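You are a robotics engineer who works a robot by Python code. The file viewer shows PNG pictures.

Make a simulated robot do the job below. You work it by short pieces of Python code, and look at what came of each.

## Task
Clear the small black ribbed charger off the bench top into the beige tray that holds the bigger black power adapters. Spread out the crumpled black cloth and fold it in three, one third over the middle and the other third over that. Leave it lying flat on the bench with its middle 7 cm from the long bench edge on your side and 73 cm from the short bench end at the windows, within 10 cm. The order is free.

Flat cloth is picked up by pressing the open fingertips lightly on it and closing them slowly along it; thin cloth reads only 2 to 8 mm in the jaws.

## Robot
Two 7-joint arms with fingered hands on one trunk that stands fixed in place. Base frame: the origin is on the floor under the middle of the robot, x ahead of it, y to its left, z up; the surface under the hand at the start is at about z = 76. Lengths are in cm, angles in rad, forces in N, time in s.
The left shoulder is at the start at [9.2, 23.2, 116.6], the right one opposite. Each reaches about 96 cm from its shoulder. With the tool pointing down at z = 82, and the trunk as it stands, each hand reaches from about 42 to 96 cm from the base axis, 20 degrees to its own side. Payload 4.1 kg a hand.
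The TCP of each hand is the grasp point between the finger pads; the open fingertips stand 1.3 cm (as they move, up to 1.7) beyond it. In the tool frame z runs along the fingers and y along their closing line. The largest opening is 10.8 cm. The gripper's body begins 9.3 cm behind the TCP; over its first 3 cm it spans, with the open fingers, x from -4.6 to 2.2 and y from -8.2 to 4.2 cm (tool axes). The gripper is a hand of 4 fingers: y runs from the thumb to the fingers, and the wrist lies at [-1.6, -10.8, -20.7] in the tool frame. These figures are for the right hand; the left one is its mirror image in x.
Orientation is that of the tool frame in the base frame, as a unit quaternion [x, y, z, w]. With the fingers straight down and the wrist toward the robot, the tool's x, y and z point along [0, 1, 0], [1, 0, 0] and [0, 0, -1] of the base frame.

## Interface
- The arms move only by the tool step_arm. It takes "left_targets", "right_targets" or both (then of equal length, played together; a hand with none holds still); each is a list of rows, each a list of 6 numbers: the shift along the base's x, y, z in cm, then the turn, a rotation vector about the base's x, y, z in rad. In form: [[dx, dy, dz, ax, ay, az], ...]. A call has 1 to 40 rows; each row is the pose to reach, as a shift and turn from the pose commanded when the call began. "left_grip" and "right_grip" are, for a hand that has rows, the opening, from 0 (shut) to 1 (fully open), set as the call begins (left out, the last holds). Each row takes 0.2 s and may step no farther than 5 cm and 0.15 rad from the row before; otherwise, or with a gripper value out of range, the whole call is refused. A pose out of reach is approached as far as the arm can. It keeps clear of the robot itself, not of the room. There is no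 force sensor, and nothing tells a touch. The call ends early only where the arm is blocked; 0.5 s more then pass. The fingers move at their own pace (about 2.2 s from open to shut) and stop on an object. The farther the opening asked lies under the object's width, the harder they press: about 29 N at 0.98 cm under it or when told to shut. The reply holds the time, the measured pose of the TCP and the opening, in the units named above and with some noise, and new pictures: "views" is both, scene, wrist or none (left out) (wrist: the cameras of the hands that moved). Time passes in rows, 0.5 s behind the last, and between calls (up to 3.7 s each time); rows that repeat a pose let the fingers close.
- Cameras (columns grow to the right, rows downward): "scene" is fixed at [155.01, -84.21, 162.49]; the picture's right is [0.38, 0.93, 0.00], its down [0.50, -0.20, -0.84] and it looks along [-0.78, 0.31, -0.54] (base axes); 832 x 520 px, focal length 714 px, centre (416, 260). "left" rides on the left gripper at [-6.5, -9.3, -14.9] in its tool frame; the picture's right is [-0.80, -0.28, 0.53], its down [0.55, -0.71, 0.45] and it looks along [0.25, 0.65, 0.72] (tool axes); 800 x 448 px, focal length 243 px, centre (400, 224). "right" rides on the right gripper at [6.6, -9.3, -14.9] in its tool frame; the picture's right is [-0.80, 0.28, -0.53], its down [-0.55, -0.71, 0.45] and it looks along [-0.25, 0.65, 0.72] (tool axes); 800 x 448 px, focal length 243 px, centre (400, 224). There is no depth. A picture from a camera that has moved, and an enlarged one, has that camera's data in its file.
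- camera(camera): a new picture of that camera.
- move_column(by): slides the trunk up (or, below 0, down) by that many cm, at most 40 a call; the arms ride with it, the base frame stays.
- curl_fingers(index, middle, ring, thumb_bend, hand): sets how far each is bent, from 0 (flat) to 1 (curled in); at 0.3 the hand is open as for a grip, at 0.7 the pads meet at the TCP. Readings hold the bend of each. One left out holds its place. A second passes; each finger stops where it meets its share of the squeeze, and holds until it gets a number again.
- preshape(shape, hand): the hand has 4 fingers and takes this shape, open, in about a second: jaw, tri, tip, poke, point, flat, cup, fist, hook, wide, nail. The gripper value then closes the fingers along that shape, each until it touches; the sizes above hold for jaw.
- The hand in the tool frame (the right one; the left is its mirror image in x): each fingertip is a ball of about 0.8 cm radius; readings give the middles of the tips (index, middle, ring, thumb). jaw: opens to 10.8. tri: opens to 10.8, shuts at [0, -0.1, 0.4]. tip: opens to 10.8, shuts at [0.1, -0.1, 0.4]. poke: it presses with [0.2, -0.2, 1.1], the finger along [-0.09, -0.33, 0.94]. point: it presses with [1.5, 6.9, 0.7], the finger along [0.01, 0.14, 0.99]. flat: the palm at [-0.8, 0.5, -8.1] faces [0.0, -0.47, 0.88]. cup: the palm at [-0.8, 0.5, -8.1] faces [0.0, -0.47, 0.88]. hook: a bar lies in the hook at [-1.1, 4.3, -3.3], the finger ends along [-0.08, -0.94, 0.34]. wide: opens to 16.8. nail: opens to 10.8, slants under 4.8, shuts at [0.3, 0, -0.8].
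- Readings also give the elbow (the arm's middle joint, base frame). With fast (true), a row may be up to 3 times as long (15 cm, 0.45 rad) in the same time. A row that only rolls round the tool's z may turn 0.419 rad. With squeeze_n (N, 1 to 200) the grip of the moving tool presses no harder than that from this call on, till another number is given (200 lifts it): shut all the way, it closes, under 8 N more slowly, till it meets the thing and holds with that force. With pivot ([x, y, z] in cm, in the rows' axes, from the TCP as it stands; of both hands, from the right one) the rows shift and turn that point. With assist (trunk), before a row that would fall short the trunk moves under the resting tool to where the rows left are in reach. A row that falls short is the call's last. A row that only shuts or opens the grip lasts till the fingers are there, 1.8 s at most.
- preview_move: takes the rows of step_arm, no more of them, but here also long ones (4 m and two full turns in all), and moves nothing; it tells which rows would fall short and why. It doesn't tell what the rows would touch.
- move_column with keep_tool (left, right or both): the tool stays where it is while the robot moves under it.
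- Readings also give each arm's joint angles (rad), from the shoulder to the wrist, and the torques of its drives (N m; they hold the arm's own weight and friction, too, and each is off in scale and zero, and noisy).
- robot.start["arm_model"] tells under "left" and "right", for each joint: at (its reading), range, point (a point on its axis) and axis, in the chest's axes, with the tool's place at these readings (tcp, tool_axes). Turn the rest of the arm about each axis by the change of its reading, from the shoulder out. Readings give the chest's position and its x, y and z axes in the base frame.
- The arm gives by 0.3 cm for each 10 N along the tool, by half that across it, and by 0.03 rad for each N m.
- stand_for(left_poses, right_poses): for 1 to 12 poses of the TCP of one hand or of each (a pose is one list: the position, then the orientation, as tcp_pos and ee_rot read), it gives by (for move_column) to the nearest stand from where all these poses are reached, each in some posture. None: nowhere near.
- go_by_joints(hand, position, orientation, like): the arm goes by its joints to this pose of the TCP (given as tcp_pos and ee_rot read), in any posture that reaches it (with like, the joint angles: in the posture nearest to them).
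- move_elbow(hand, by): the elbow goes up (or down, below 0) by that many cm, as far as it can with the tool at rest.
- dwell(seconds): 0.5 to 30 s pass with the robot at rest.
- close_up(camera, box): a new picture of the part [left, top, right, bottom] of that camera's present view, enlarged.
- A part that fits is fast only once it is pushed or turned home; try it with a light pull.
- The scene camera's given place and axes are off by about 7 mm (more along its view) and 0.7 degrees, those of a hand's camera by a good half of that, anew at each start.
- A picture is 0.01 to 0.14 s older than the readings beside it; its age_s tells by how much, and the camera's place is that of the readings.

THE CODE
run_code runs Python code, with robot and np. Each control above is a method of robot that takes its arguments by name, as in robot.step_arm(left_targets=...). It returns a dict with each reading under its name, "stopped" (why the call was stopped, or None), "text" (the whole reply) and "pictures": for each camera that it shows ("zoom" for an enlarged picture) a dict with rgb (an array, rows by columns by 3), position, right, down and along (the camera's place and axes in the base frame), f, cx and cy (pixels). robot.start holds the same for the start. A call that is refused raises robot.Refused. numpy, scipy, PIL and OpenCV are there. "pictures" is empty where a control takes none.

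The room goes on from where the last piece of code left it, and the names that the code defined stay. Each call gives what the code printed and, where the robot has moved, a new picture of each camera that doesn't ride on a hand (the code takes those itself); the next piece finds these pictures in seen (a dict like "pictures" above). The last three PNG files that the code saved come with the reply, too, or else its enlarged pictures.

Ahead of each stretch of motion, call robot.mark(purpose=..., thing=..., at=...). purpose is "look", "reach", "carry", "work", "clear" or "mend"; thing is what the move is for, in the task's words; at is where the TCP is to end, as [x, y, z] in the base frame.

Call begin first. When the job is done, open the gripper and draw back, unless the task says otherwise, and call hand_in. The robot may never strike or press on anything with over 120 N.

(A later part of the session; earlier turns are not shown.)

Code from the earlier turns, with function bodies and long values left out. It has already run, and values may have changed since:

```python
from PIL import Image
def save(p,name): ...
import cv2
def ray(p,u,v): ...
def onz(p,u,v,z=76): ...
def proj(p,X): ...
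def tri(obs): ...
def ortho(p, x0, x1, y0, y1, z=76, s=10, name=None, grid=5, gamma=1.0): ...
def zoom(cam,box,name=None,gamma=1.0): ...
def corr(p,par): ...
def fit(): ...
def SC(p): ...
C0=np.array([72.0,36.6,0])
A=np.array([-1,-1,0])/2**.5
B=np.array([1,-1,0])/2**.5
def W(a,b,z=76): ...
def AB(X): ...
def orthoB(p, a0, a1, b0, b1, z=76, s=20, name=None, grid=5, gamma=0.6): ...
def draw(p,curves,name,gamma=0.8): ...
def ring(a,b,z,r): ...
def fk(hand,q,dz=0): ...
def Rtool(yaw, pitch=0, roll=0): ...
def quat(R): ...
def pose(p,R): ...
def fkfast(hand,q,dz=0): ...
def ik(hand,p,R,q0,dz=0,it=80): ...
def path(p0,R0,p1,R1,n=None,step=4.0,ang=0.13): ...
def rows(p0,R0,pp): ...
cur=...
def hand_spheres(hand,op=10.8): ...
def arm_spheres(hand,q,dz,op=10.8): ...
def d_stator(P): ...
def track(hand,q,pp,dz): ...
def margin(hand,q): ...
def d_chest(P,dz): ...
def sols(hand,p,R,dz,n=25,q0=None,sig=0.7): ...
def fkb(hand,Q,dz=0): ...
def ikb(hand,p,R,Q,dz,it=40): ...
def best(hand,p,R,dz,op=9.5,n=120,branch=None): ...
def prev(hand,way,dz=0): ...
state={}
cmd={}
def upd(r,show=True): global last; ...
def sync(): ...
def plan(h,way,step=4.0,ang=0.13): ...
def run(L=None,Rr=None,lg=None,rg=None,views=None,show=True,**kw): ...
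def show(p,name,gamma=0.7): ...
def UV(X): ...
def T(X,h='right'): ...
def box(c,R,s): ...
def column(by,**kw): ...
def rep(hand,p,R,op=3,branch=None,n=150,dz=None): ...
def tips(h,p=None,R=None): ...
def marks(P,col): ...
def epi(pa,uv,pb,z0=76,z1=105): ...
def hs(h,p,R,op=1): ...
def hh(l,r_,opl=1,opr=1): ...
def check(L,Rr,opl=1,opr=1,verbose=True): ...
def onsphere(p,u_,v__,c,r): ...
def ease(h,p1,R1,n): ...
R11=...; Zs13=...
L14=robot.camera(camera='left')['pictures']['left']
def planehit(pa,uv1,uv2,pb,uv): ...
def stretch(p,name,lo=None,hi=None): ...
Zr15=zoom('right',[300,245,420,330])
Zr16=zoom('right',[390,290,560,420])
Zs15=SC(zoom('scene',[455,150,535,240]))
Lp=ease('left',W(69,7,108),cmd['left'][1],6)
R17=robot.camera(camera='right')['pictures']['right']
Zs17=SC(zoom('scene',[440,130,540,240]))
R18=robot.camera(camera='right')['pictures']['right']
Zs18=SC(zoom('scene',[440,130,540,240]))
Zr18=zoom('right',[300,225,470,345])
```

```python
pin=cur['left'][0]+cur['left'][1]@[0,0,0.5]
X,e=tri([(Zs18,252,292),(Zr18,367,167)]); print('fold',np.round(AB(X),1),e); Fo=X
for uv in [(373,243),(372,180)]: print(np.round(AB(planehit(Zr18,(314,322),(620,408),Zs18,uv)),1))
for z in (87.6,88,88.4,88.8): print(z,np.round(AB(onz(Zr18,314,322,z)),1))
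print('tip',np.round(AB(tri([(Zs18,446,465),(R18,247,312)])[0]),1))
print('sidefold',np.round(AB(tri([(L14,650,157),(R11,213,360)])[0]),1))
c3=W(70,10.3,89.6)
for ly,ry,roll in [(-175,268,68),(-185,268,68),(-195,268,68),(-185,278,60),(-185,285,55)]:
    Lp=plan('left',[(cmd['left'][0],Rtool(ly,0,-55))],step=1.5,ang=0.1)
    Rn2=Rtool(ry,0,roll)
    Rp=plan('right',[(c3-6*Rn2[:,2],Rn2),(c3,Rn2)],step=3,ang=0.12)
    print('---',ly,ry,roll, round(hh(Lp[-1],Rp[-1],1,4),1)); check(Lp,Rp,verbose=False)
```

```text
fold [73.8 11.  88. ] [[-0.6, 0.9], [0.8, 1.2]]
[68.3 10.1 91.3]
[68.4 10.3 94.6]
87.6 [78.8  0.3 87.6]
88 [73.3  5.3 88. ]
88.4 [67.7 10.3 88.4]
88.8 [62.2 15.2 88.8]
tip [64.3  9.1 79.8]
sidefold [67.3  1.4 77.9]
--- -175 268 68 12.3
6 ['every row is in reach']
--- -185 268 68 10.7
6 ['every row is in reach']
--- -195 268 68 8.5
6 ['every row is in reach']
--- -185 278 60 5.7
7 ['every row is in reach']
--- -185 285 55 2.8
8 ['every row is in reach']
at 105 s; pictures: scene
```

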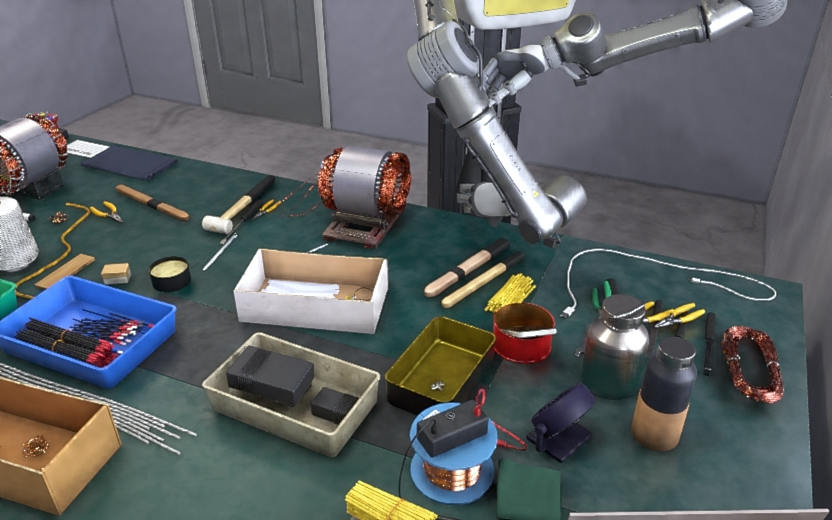

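```python
c3=W(70.75,9.7,89.8); Rn2=Rtool(272,0,66)
Lp=ease('left',cmd['left'][0],Rtool(-190,0,-55),12); Rp=ease('right',c3-6*Rn2[:,2],Rn2,12)
robot.mark(purpose='reach',thing='black cloth',at=[float(x) for x in c3])
if check(Lp+[Lp[-1]]*2,Rp+path(Rp[-1][0],Rn2,c3,Rn2,n=2),opr=3.5):
    r=run(L=Lp,Rr=Rp,rg=0.3)
    R19=robot.camera(camera='right')['pictures']['right']; show(R19,'a.png',0.5)
    Zs19=SC(zoom('scene',[440,130,540,240])); stretch(Zs19,'b.png',15,110)
    Zr19=zoom('right',[300,225,470,345]); stretch(Zr19,'c.png',15,130)
```

```text
dist [20.4 20.3 20.  19.6 19.2 18.8 18.4 18.  17.6 17.4 17.2 17.2 17.6 18.5]
gap  [16.2 16.  15.8 15.5 15.1 14.6 14.2 13.2 11.4 10.1  9.2  9.   7.9  7.4]
statL [19.8 19.8 19.8 19.9 19.9 20.  20.1 20.1 20.2 20.2 20.2 20.2 20.2 20.2]
statR [15.9 15.9 15.8 15.8 15.7 15.6 15.5 15.5 15.4 15.4 15.4 15.4 13.3 11.3]
14 ['every row is in reach']
t 108.3 stopped None chest [0.59, -0.05, 137.25]
  left [28.21, -17.21, 107.97] AB [ 69.    7.1 108. ] w 0.01 q [ 1.59  0.41 -2.04  1.98  0.03  0.48 -0.24] elb [47.63, 24.74, 139.04]
  right [34.24, -19.99, 92.63] AB [66.7 13.3 92.6] w 3.08 q [ 1.24  0.45 -2.06  1.26 -1.2   1.88 -1.03] elb [44.88, -30.61, 126.25]
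  err left [ 0.05 -0.07 -0.03] [ 0.003  0.005 -0.002]
  err right [-0.07  0.11  0.39] [-0.002  0.006  0.002]
at 109 s; pictures: scene, a.png, b.png, c.png
```

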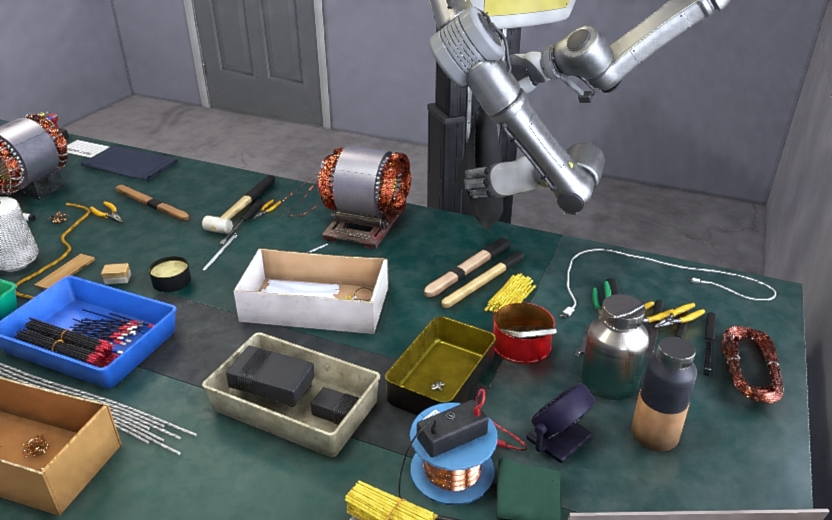

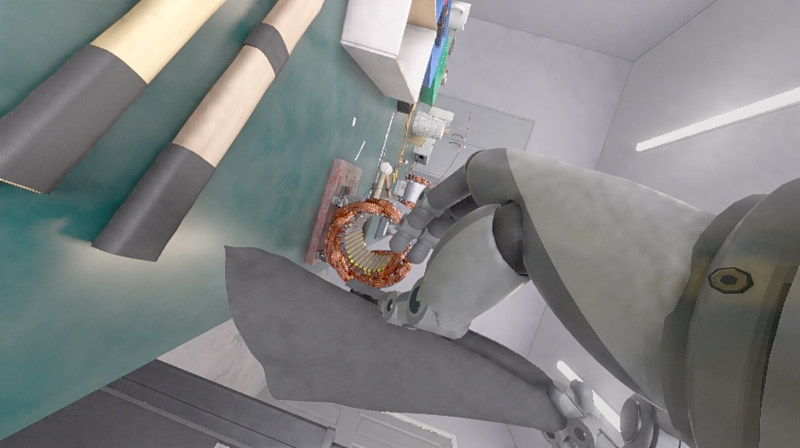

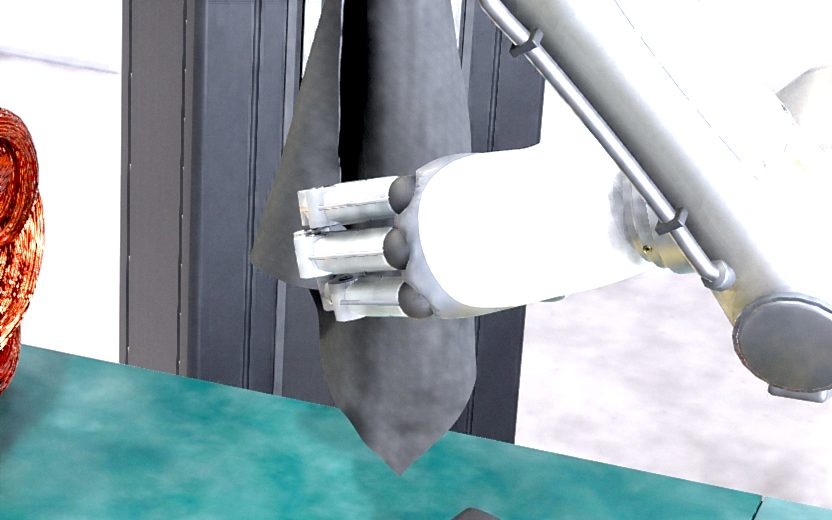

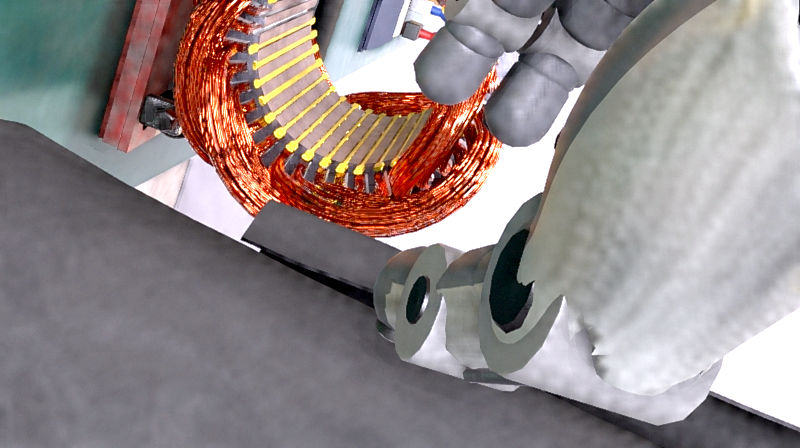

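```python
Zs20=SC(zoom('scene',[455,115,535,205])); stretch(Zs20,'a.png',10,100)
Zr20=zoom('right',[330,260,560,400]); stretch(Zr20,'b.png',10,110)
L20=robot.camera(camera='left')['pictures']['left']; stretch(L20,'c.png',10,200)
X,e=tri([(Zs19,252,265),(Zr19,271,199)]); print('fold',np.round(AB(X),1),e)
for uv in [(340,180),(339,120)]: print('edge',np.round(AB(planehit(Zr19,(241,239),(373,293),Zs19,uv)),1))
for z in (88.2,88.4,88.6): print(z,np.round(AB(onz(Zr19,241,239,z)),1))
print('tip',np.round(AB(tri([(Zs19,402,475),(R19,224,246)])[0]),1))
print(np.round(AB(tips('right')),1), AB(np.array(Zr19['position'])))
```

```text
fold [74.6  9.  88. ] [[-1.3, 6.5], [7.2, 7.9]]
edge [70.4  9.1 93.7]
edge [70.6  8.9 96.5]
88.2 [70.1  9.4 88.2]
88.4 [69.1  9.8 88.4]
88.6 [68.1 10.2 88.6]
tip [65.9 10.9 79.6]
[[68.4 15.1 91.6]
 [68.9 14.5 93.4]
 [69.2 14.4 95. ]
 [65.3 11.3 92.7]] [48.50045412 17.54331924 92.53      ]
at 111 s; pictures: a.png, b.png, c.png
```

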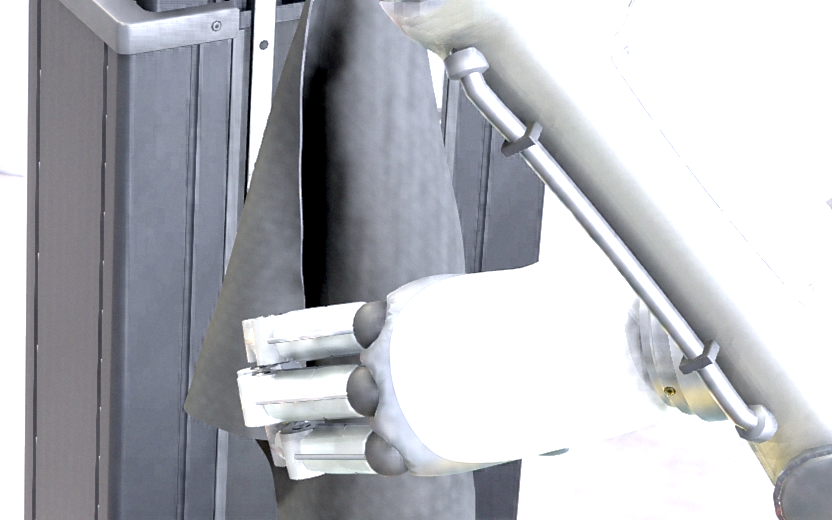

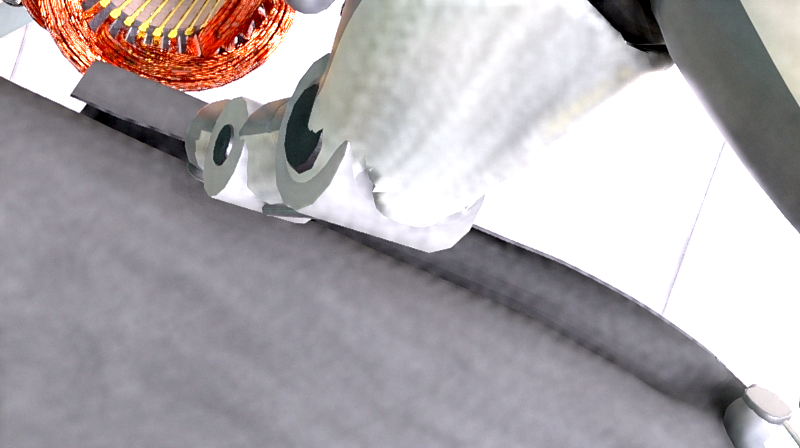

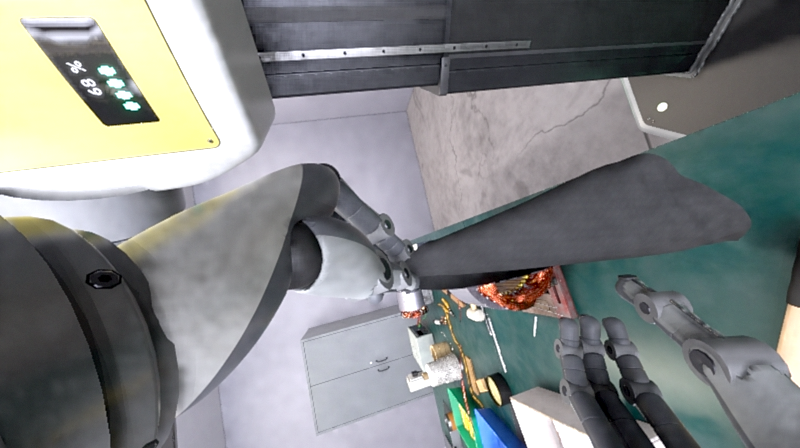

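```python
Rn2=Rtool(263,0,68); c3=W(71.5,9.6,89.6)
robot.mark(purpose='reach',thing='black cloth',at=[float(x) for x in c3])
Rp=plan('right',[(c3-4*Rn2[:,2],Rn2,2),(c3,Rn2,4)])
r=run(Rr=Rp,rg=0.24)
print(np.round(AB(tips('right')),1))
Zs21=SC(zoom('scene',[445,130,525,215])); stretch(Zs21,'a.png',10,130)
Zr21=zoom('right',[330,215,500,345]); stretch(Zr21,'b.png',10,140)
Zl21=zoom('left',[480,200,680,340]); stretch(Zl21,'c.png',10,150)
```

```text
t 113.1 stopped None chest [0.55, -0.06, 137.25]
  left [28.18, -17.18, 107.99] AB [ 69.   7. 108.] w 0.01 q [ 1.59  0.41 -2.04  1.98  0.03  0.48 -0.24] elb [47.63, 24.74, 139.04]
  right [28.16, -20.53, 89.92] AB [71.4  9.4 89.9] w 2.81 q [ 1.13  0.52 -2.05  1.34 -1.15  1.78 -0.92] elb [42.49, -34.26, 123.41]
  err right [-0.07  0.22  0.32] [0.003 0.002 0.004]
[[73.1 10.6 89. ]
 [73.5 10.1 90.7]
 [73.7  9.8 92.3]
 [69.9  7.8 89.9]]
at 114 s; pictures: scene, a.png, b.png, c.png
```

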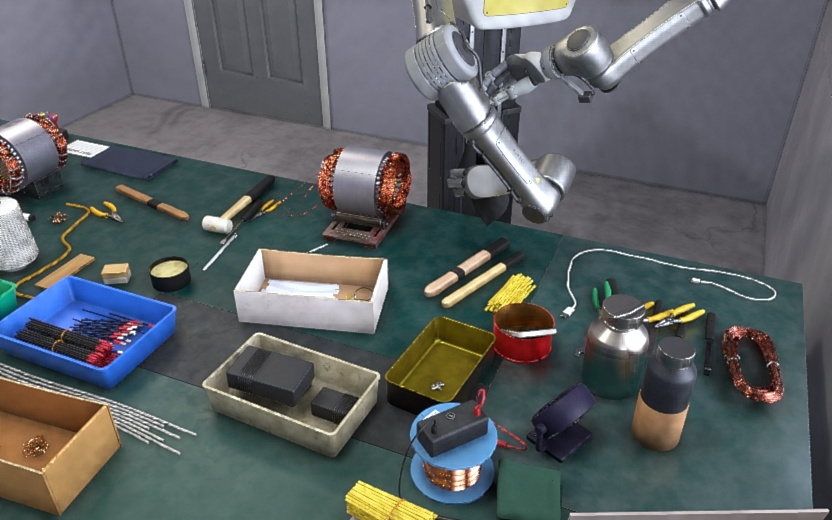

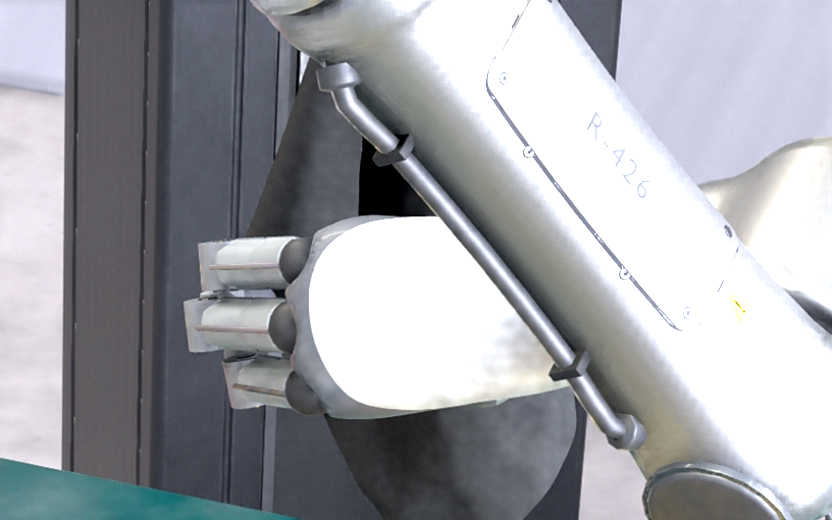

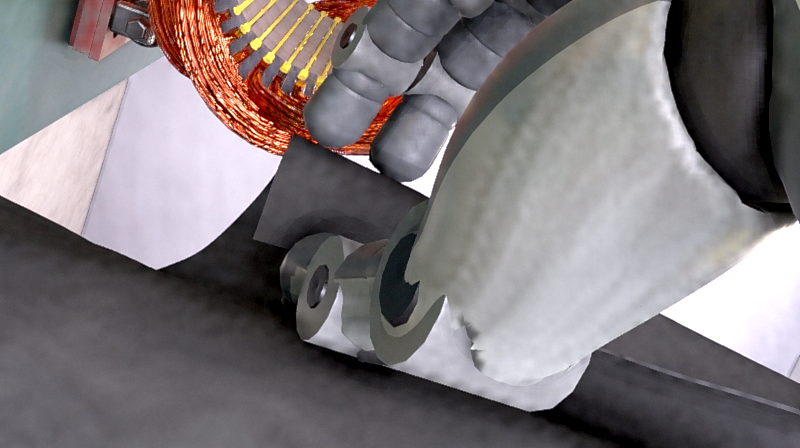

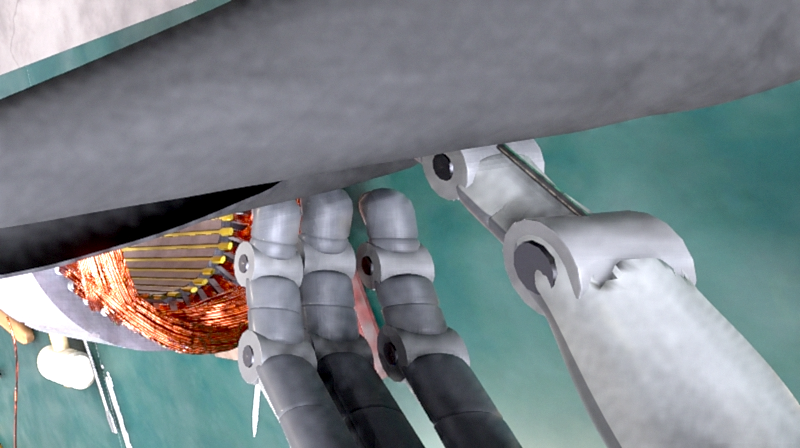

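```python
Zs21=SC(zoom('scene',[445,130,525,215])); stretch(Zs21,'a.png',10,130)
Zr21=zoom('right',[330,215,500,345])
draw(Zr21,marks(tips('right'),(255,0,0)),'b.png',0.45)
for uv in [(359,210),(360,140)]: print('edge',np.round(AB(planehit(Zr21,(253,240),(700,375),Zs21,uv)),1))
for z in (88.0,88.2,88.4,88.6): print(z,np.round(AB(onz(Zr21,253,240,z)),1),np.round(AB(onz(Zr21,295,133,z)),1))
print(AB(np.array(Zr21['position'])))
for s in (19,20,21,22,23,24): print(s,np.round(AB(np.array(Zr21['position'])+s*ray(Zr21,253,240)),1),np.round(AB(np.array(Zr21['position'])+s*ray(Zr21,310,258)),1))
```

```text
edge [70.1  8.8 94.5]
edge [70.1  9.  97.3]
88.0 [75.4  5.7 88. ] [77.2  8.4 88. ]
88.2 [72.2  7.3 88.2] [73.8  9.6 88.2]
88.4 [69.   8.9 88.4] [70.3 10.8 88.4]
88.6 [65.8 10.5 88.6] [66.8 12.  88.6]
[54.15730837 16.34123771 89.33      ]
19 [71.1  7.9 88.3] [71.2  7.9 89.6]
20 [72.   7.4 88.2] [72.1  7.5 89.6]
21 [72.9  7.  88.2] [73.   7.  89.6]
22 [73.8  6.5 88.1] [73.9  6.6 89.6]
23 [74.7  6.1 88. ] [74.8  6.1 89.6]
24 [75.6  5.6 88. ] [75.7  5.7 89.6]
at 114 s; pictures: a.png, b.png
```

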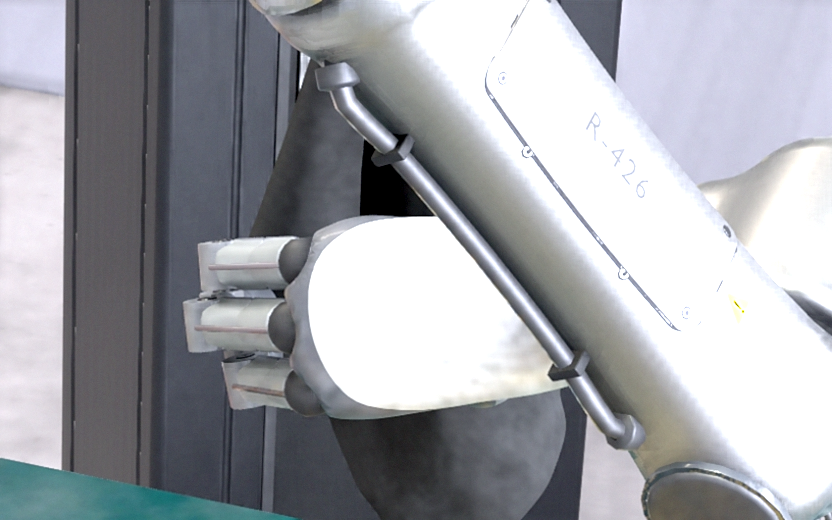

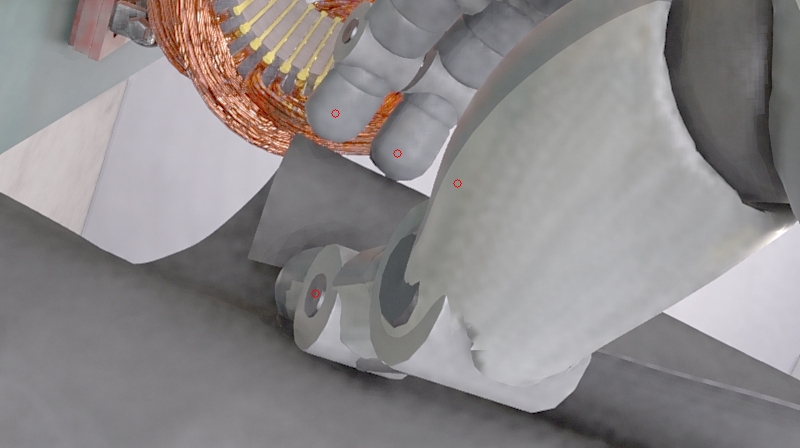

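```python
Rn2=Rtool(266,0,72); c3=W(72.3,9.0,89.5)
Rp=plan('right',[(W(71.4,9.2,89.6),Rtool(264,0,70),2),(W(71.5,8.8,89.5),Rtool(265,0,71),2),(c3,Rn2,2)])
r=run(Rr=Rp,rg=0.34)
print(np.round(AB(tips('right')),1))
Zs21=SC(zoom('scene',[445,130,525,215])); stretch(Zs21,'a.png',10,130)
Zr21=zoom('right',[330,215,500,345]); stretch(Zr21,'b.png',10,140)
Zl21=zoom('left',[480,200,680,340]); stretch(Zl21,'c.png',10,150)
```

```text
t 115.8 stopped None chest [0.56, -0.07, 137.25]
  left [28.19, -17.18, 107.99] AB [ 69.   7. 108.] w 0.01 q [ 1.59  0.41 -2.04  1.98  0.03  0.48 -0.24] elb [47.63, 24.74, 139.04]
  right [27.16, -20.65, 89.77] AB [72.2  8.8 89.8] w 3.52 q [ 1.11  0.49 -2.06  1.32 -1.15  1.82 -0.96] elb [42.36, -33.21, 122.06]
  err right [-0.08  0.24  0.27] [-0.     0.002 -0.002]
[[74.3 10.3 88.8]
 [74.5  9.9 90.6]
 [74.7  9.7 92.3]
 [70.3  6.8 89.8]]
at 116 s; pictures: scene, a.png, b.png, c.png
```

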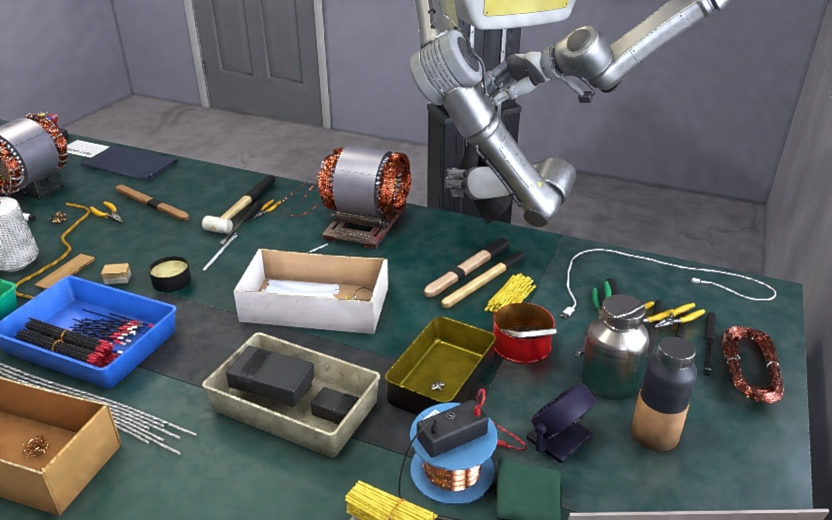

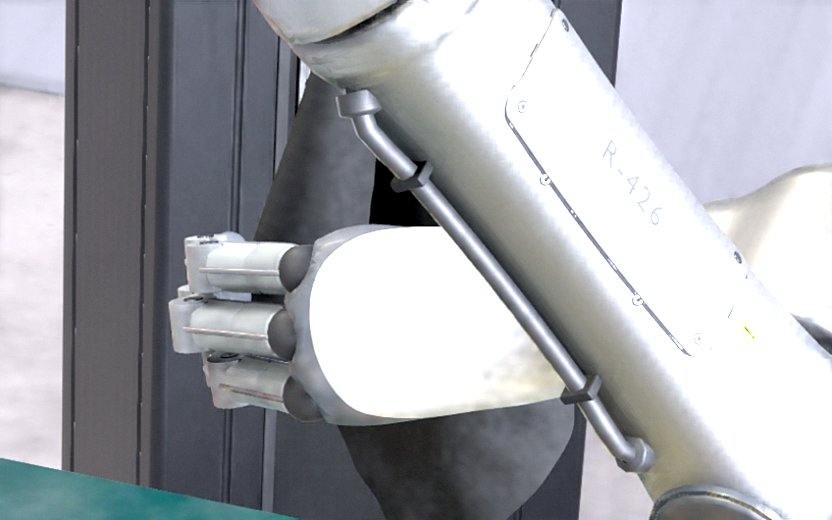

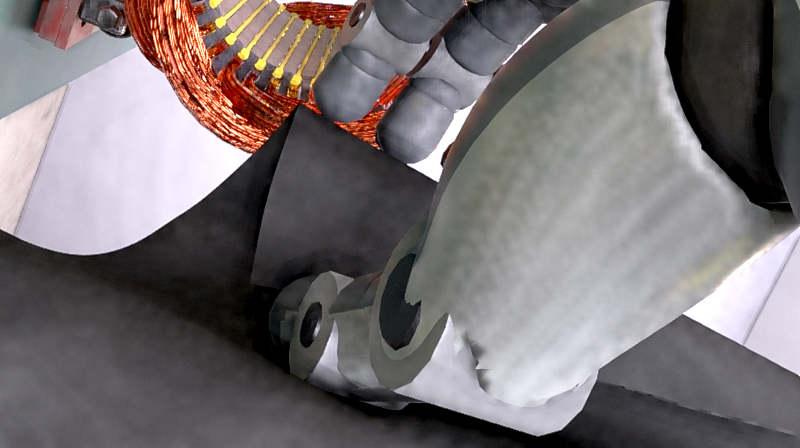

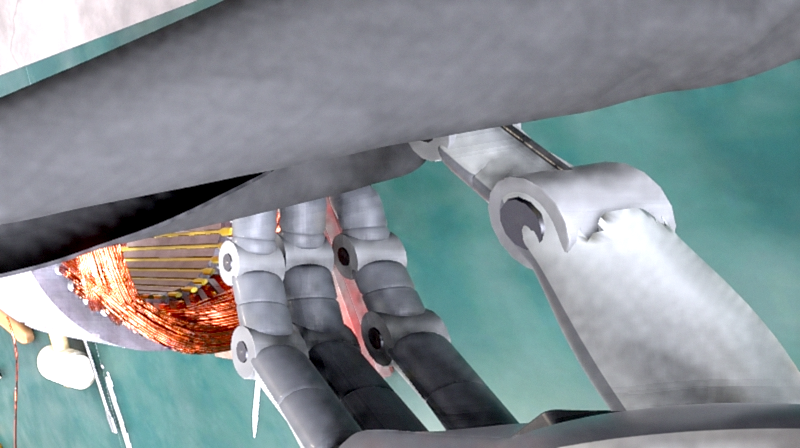

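```python
Zs21=SC(zoom('scene',[445,130,525,215]))
Zr21=zoom('right',[330,215,500,345])
Zr22=zoom('right',[365,270,435,330]); stretch(Zr22,'a.png',5,90)
Zl22=zoom('left',[540,225,630,290]); stretch(Zl22,'b.png',5,110)
draw(Zl22,marks(tips('right'),(255,0,0)),'c.png',0.45)
for uv in [(371,222),(375,165)]: print('edge',np.round(AB(planehit(Zr21,(250,285),(700,405),Zs21,uv)),1))
for s in (16,17,18,19,20): X=np.array(Zr21['position'])+s*ray(Zr21,250,285); print(s,np.round(AB(X),1),T(X))
print(state['right_fingertips'])
```

```text
edge [69.9  8.  93.7]
edge [69.7  8.4 96.1]
16 [68.9  7.7 88.4] [ 1.68 -3.15 -0.89]
17 [69.8  7.3 88.5] [ 1.38 -2.77 -0.02]
18 [70.7  6.9 88.5] [ 1.07 -2.39  0.85]
19 [71.6  6.4 88.5] [ 0.76 -2.01  1.72]
20 [72.5  6.  88.5] [ 0.46 -1.62  2.59]
[[0.84, 2.6, 0.45], [-0.98, 2.52, 0.36], [-2.67, 2.56, 0.13], [-0.13, -2.72, 0.29]]
at 117 s; pictures: a.png, b.png, c.png
```

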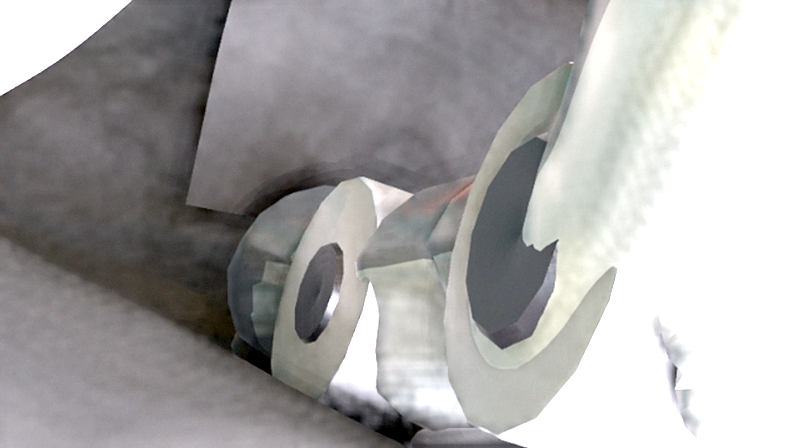

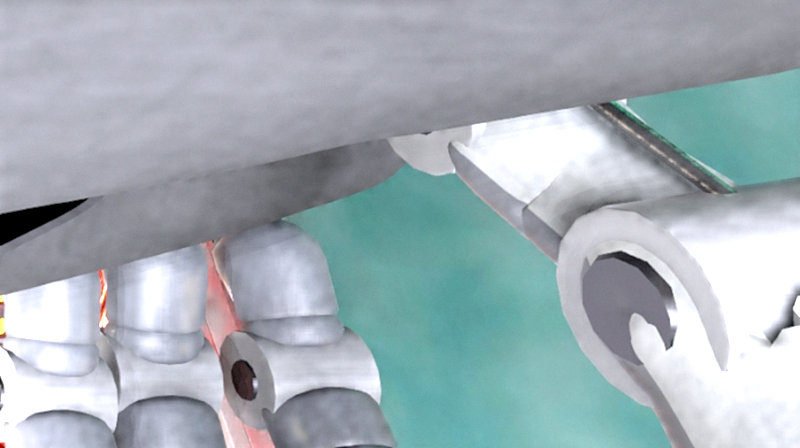

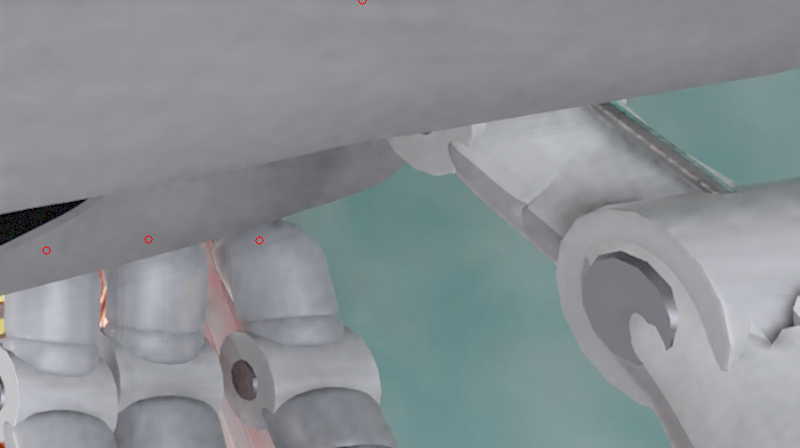

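```python
Rn2=Rtool(243,0,66); c3=W(69.9,15.0,92.5)
robot.mark(purpose='mend',thing='black cloth',at=[float(x) for x in c3])
Rp=plan('right',[(W(70.6,11.8,90.5),Rtool(258,0,70),3),(c3,Rn2,4)])
r=run(Rr=Rp,rg=0.3)
print(np.round(AB(tips('right')),1))
```

```text
t 119.5 stopped None chest [0.59, -0.18, 137.32]
  left [28.18, -17.22, 107.98] AB [ 69.    7.1 108. ] w 0.01 q [ 1.59  0.41 -2.04  1.98  0.03  0.48 -0.24] elb [47.63, 24.74, 139.04]
  right [32.94, -23.13, 92.84] AB [69.9 14.6 92.8] w 3.43 q [ 1.13  0.73 -2.    1.31 -0.98  1.76 -0.91] elb [40.98, -41.11, 126.55]
  err right [-0.24  0.3   0.34] [0.001 0.01  0.003]
[[72.1 15.4 91.8]
 [72.4 14.6 93.5]
 [72.5 14.3 95.3]
 [67.6 13.5 92.9]]
at 120 s; pictures: scene
```

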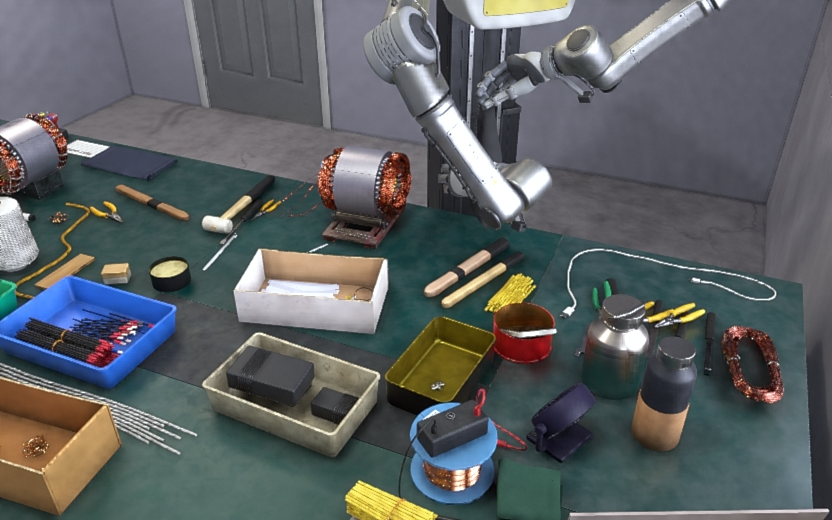

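```python
Zs23=SC(zoom('scene',[445,100,545,215])); stretch(Zs23,'a.png',10,130)
Zr23=zoom('right',[270,225,580,420]); stretch(Zr23,'b.png',10,140)
Zl23=zoom('left',[400,170,680,340]); stretch(Zl23,'c.png',10,150)
```

```text
at 122 s; pictures: a.png, b.png, c.png
```

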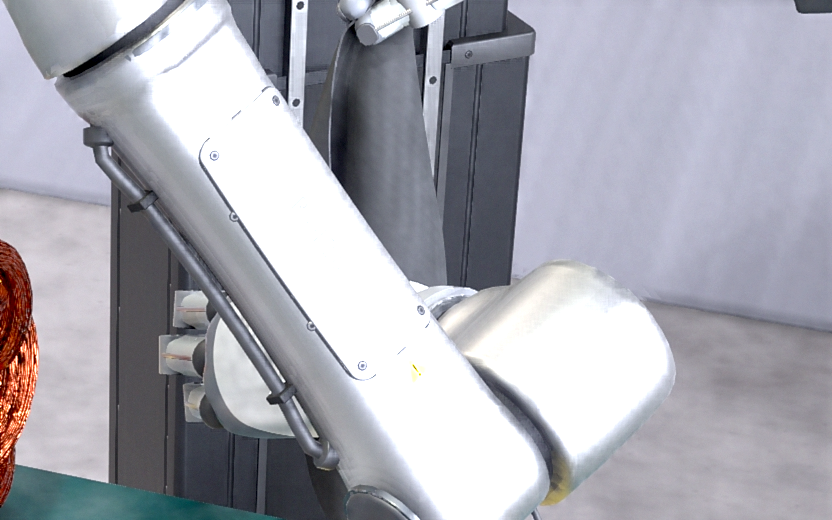

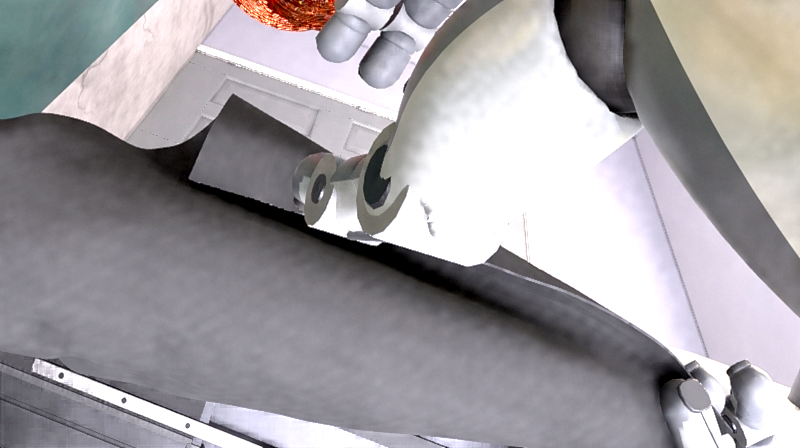

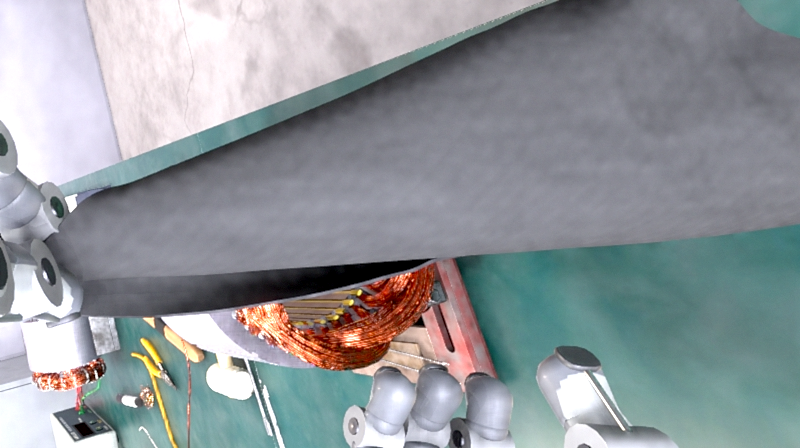

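```python
X,e=tri([(Zr23,190,179),(Zr19,241,239)]); print('corner',np.round(AB(X),1),e)
X,e=tri([(Zr23,234,94),(Zr19,271,199),(Zs19,252,265)]); print('fold',np.round(AB(X),1),e)
def curvehit(pa,poly,pb,uv):
    poly=np.array(poly,float); d=ray(pb,*uv); o=np.array(pb['position']); out=[]
    for i in range(len(poly)-1):
        X=planehit(pa,poly[i],poly[i+1],pb,uv); q=proj(pa,X); t=(q-poly[i])@(poly[i+1]-poly[i])/np.sum((poly[i+1]-poly[i])**2)
        if -0.02<=t<=1.02: out.append(np.round(AB(X),1))
    return out
edgeR=[(190,179),(300,212),(487,262),(560,288),(620,320),(680,365)]
for uv in [(435,259),(370,281),(290,299),(220,310),(150,316)]: print('edge',curvehit(Zr23,edgeR,Zl23,uv))
import matplotlib; matplotlib.use('Agg'); import matplotlib.pyplot as plt
def silh(p,poly,z):
    # intersection of the silhouette's plane with height z
    n=np.cross(ray(p,*poly[0]),ray(p,*poly[1])); o=np.array(p['position'])
    na,nb=n@A,n@B; c=n@(o-C0)-n[2]*z
    x0=np.array([69,7.5]); nn=np.array([na,nb]); x0=x0+(c-nn@x0)*nn/(nn@nn); d=np.array([-nb,na])/np.hypot(na,nb)
    return np.array([x0-9*d,x0+9*d])
fig,axs=plt.subplots(1,2,figsize=(12,6))
for ax,z in zip(axs,(89.5,97)):
    for p,poly,l in [(Zr19,[(140,187),(370,305)],'r19 bulge'),(Zl23,[(440,259),(600,243)] if z<92 else [(100,279),(420,260)],'L bulge'),(Zl23,[(200,152),(550,2)],'L back'),(Zs19,[(470,150),(475,350)] if z<92 else [(447,0),(470,150)],'S right'),(Zs19,[(252,262),(322,0)],'S left'),(Zs19,[(366,150),(360,10)],'S dark'),(Zr23,[(60,368),(560,440)],'r23 back'),(Zr23,[(200,215),(480,315)],'r23 dark'),(Zr23,[(234,94),(680,362)],'r23 fold')]:
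        s=silh(p,poly,z); ax.plot(s[:,0],s[:,1],label=l)
    ax.set_xlim(62,77); ax.set_ylim(0,15); ax.set_aspect('equal'); ax.grid()
axs[0].plot([70.2,74.8],[9.35,8.7],'k-o'); axs[0].legend(fontsize=7); plt.savefig('a.png',dpi=80)
```

```text
corner [69.3  9.7 88.3] [[1.1, 0.4], [-1.6, -0.7]]
fold [74.7  9.  88. ] [[1.2, 3.6], [6.0, 5.5], [-3.1, 7.7]]
edge [array([69.6,  9.9, 94.6])]
edge [array([69.8, 10.1, 97.1])]
edge [array([70.1, 10. , 99.9])]
edge [array([ 70.3,   9.8, 102.2])]
edge [array([ 70.2,   9.4, 104.6])]
Traceback (most recent call last):
  File "code80", line 12, in <module>
    import matplotlib; matplotlib.use('Agg'); import matplotlib.pyplot as plt
    ^^^^^^^^^^^^^^^^^
ModuleNotFoundError: No module named 'matplotlib'
at 122 s; pictures: none, as the robot has not moved
```

```python
def silh(p,poly,z):
    n=np.cross(ray(p,*poly[0]),ray(p,*poly[1])); o=np.array(p['position'])
    na,nb=n@A,n@B; c=n@(o-C0)-n[2]*z
    x0=np.array([69,7.5]); nn=np.array([na,nb]); x0=x0+(c-nn@x0)*nn/(nn@nn); d=np.array([-nb,na])/np.hypot(na,nb)
    return np.array([x0-12*d,x0+12*d])
ims=[]
cols=[(255,0,0),(0,150,0),(0,0,255),(200,120,0),(150,0,150),(0,150,150),(90,90,90),(255,0,255),(0,0,0)]
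for z in (89.5,97):
    im=np.full((600,600,3),255,'uint8'); P=lambda q:(int((q[0]-62)*40),int((15-q[1])*40))
    for k in range(16):
        cv2.line(im,(k*40,0),(k*40,600),(230,230,230)); cv2.line(im,(0,k*40),(600,k*40),(230,230,230))
        cv2.putText(im,str(62+k),(k*40,595),0,0.4,(0,0,0)); cv2.putText(im,str(15-k),(0,k*40),0,0.4,(0,0,0))
    for i,(p,poly,l) in enumerate([(Zr19,[(140,187),(370,305)],'r19 bulge'),(Zl23,[(440,259),(600,243)] if z<92 else [(100,279),(420,260)],'L bulge'),(Zl23,[(200,152),(550,2)],'L back'),(Zs19,[(470,150),(475,350)] if z<92 else [(447,0),(470,150)],'S right'),(Zs19,[(252,262),(322,0)],'S left'),(Zs19,[(366,150),(360,10)],'S dark'),(Zr23,[(60,368),(560,440)],'r23 back'),(Zr23,[(200,215),(480,315)],'r23 dark'),(Zr23,[(234,94),(680,362)],'r23 fold')]):
        s=silh(p,poly,z); cv2.line(im,P(s[0]),P(s[1]),cols[i],1,cv2.LINE_AA); cv2.putText(im,l,(480,20+15*i),0,0.45,cols[i])
    if z<92: cv2.line(im,P((69.5,9.7)),P((74.3,9)),(0,0,0),3)
    else: cv2.circle(im,P((69.8,10.1)),4,(0,0,0),-1)
    ims.append(im)
Image.fromarray(np.hstack(ims)).save('a.png')
```

```text
at 122 s; pictures: a.png
```

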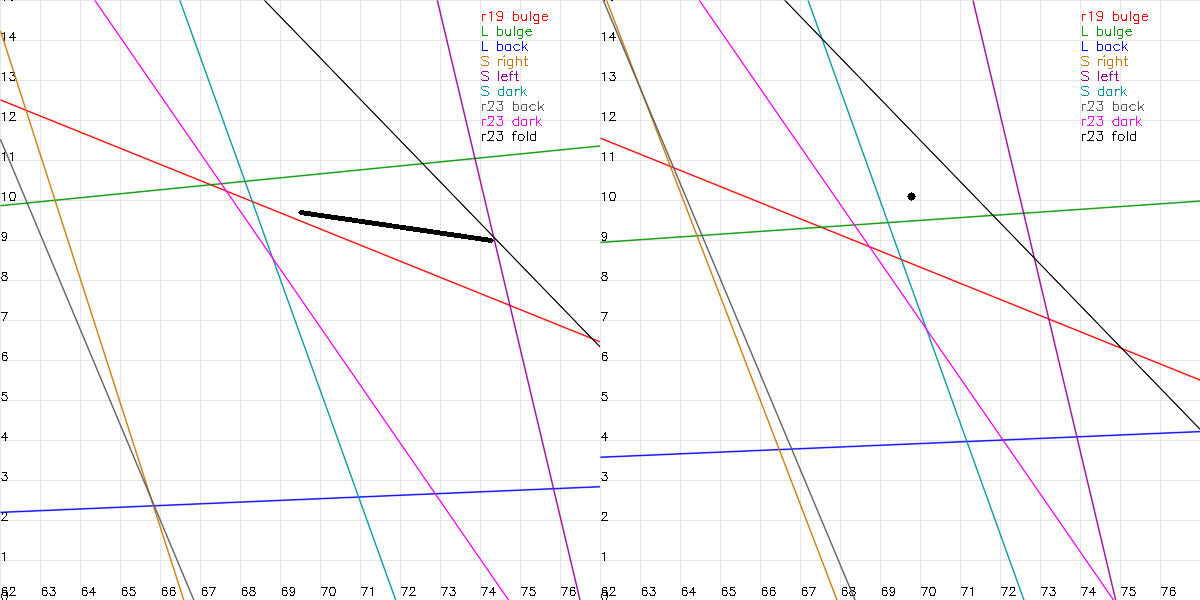

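```python
Rn2=Rtool(250,0,62)
robot.mark(purpose='mend',thing='black cloth',at=[float(x) for x in W(71.4,9.9,97.2)])
Rp=plan('right',[(W(69.4,13.6,98.6),Rn2,3),(W(70.6,10.6,97.5),Rn2,3),(W(71.0,10.1,97.3),Rn2,1),(W(71.5,9.9,97.2),Rn2,1)])
if check([cmd['left']],Rp,opr=3):
    r=run(Rr=Rp,rg=0.25)
    print(np.round(AB(tips('right')),1))
    Zs24=SC(zoom('scene',[445,100,545,215])); stretch(Zs24,'a.png',10,130)
    Zr24=zoom('right',[270,225,580,420]); stretch(Zr24,'b.png',10,140)
    Zl24=zoom('left',[400,200,620,340]); stretch(Zl24,'c.png',10,150)
```

```text
dist [15.4 13.5 11.5 11.3 11.2 11.2 11.3 11.5]
gap  [11.5  9.7  7.8  7.7  7.6  7.4  7.   6.7]
statL [20.2 20.2 20.2 20.2 20.2 20.2 20.2 20.2]
statR [12.7 13.2 13.9 13.3 12.9 12.4 12.  11.5]
8 ['every row is in reach']
t 123.8 stopped None chest [0.59, -0.2, 137.3]
  left [28.18, -17.22, 107.98] AB [ 69.    7.1 108. ] w 0.01 q [ 1.58  0.41 -2.04  1.98  0.03  0.48 -0.24] elb [47.39, 24.76, 138.85]
  right [28.19, -20.91, 97.42] AB [71.6  9.7 97.4] w 2.71 q [ 1.23  0.76 -2.    1.63 -1.03  1.67 -0.69] elb [42.02, -41.19, 130.29]
  err right [-0.25  0.05  0.22] [ 0.002  0.004 -0.001]
[[73.5 10.6 96.5]
 [73.9  9.8 98.1]
 [74.1  9.5 99.8]
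 [69.8  8.4 97.4]]
at 124 s; pictures: scene, a.png, b.png, c.png
```

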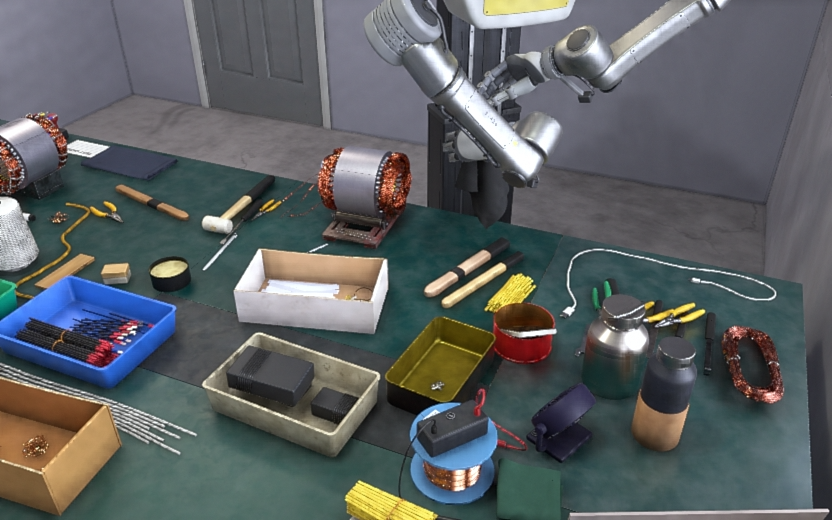

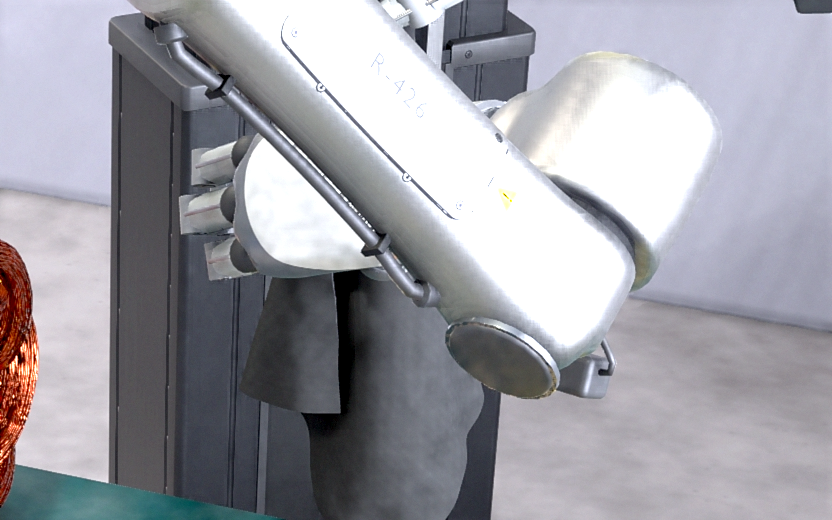

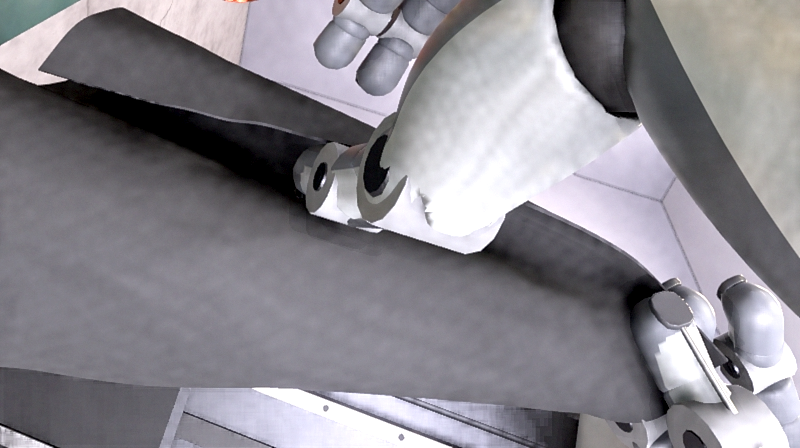

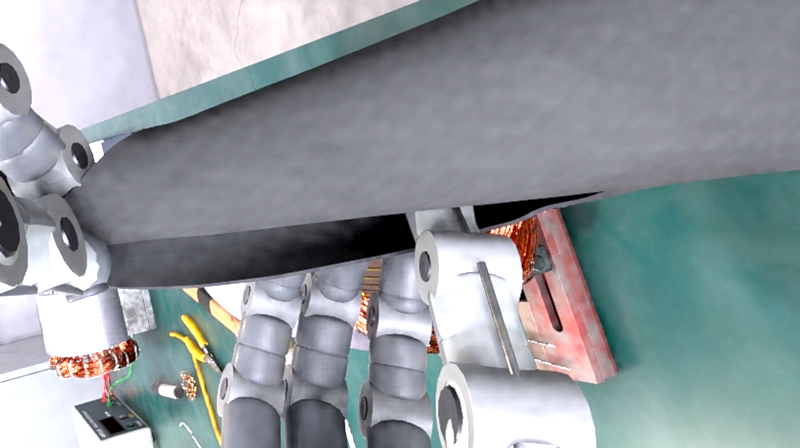

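```python
X,e=tri([(Zs24,340,413),(Zr24,38,70)]); print('corner',np.round(AB(X),1),e)
X,e=tri([(Zs24,242,392),(Zr24,95,12)]); print('fold',np.round(AB(X),1),e)
Rn2=Rtool(253,0,66); c3=W(71.4,10.3,89.5)
robot.mark(purpose='reach',thing='black cloth',at=[float(x) for x in c3])
Rp=plan('right',[(W(71.4,10.0,96.5),Rtool(250,0,62),2),(c3,Rn2,7)])
r=run(Rr=Rp,rg=0.12)
print(np.round(AB(tips('right')),1))
Zs25=SC(zoom('scene',[445,100,545,215])); stretch(Zs25,'a.png',10,130)
Zr25=zoom('right',[330,215,500,345]); stretch(Zr25,'b.png',10,140)
Zl25=zoom('left',[480,200,680,340]); stretch(Zl25,'c.png',10,150)
```

```text
corner [69.   9.5 88.4] [[0.2, 1.6], [2.5, 0.9]]
fold [74.3  8.6 87.3] [[2.2, 13.3], [16.4, 7.2]]
t 126.6 stopped None chest [0.6, -0.19, 137.3]
  left [28.2, -17.21, 107.99] AB [ 69.    7.1 108. ] w 0.01 q [ 1.58  0.41 -2.04  1.98  0.03  0.48 -0.24] elb [47.39, 24.76, 138.85]
  right [28.55, -21.02, 89.9] AB [71.5 10.  89.9] w 0.97 q [ 1.1   0.62 -2.02  1.35 -1.08  1.72 -0.87] elb [41.68, -37.59, 124.15]
  err right [-0.25  0.15  0.4 ] [ 0.005  0.008 -0.003]
[[72.5 10.6 89. ]
 [72.9  9.9 90.6]
 [72.6  9.5 92.4]
 [70.6  9.3 89.7]]
at 127 s; pictures: scene, a.png, b.png, c.png
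```

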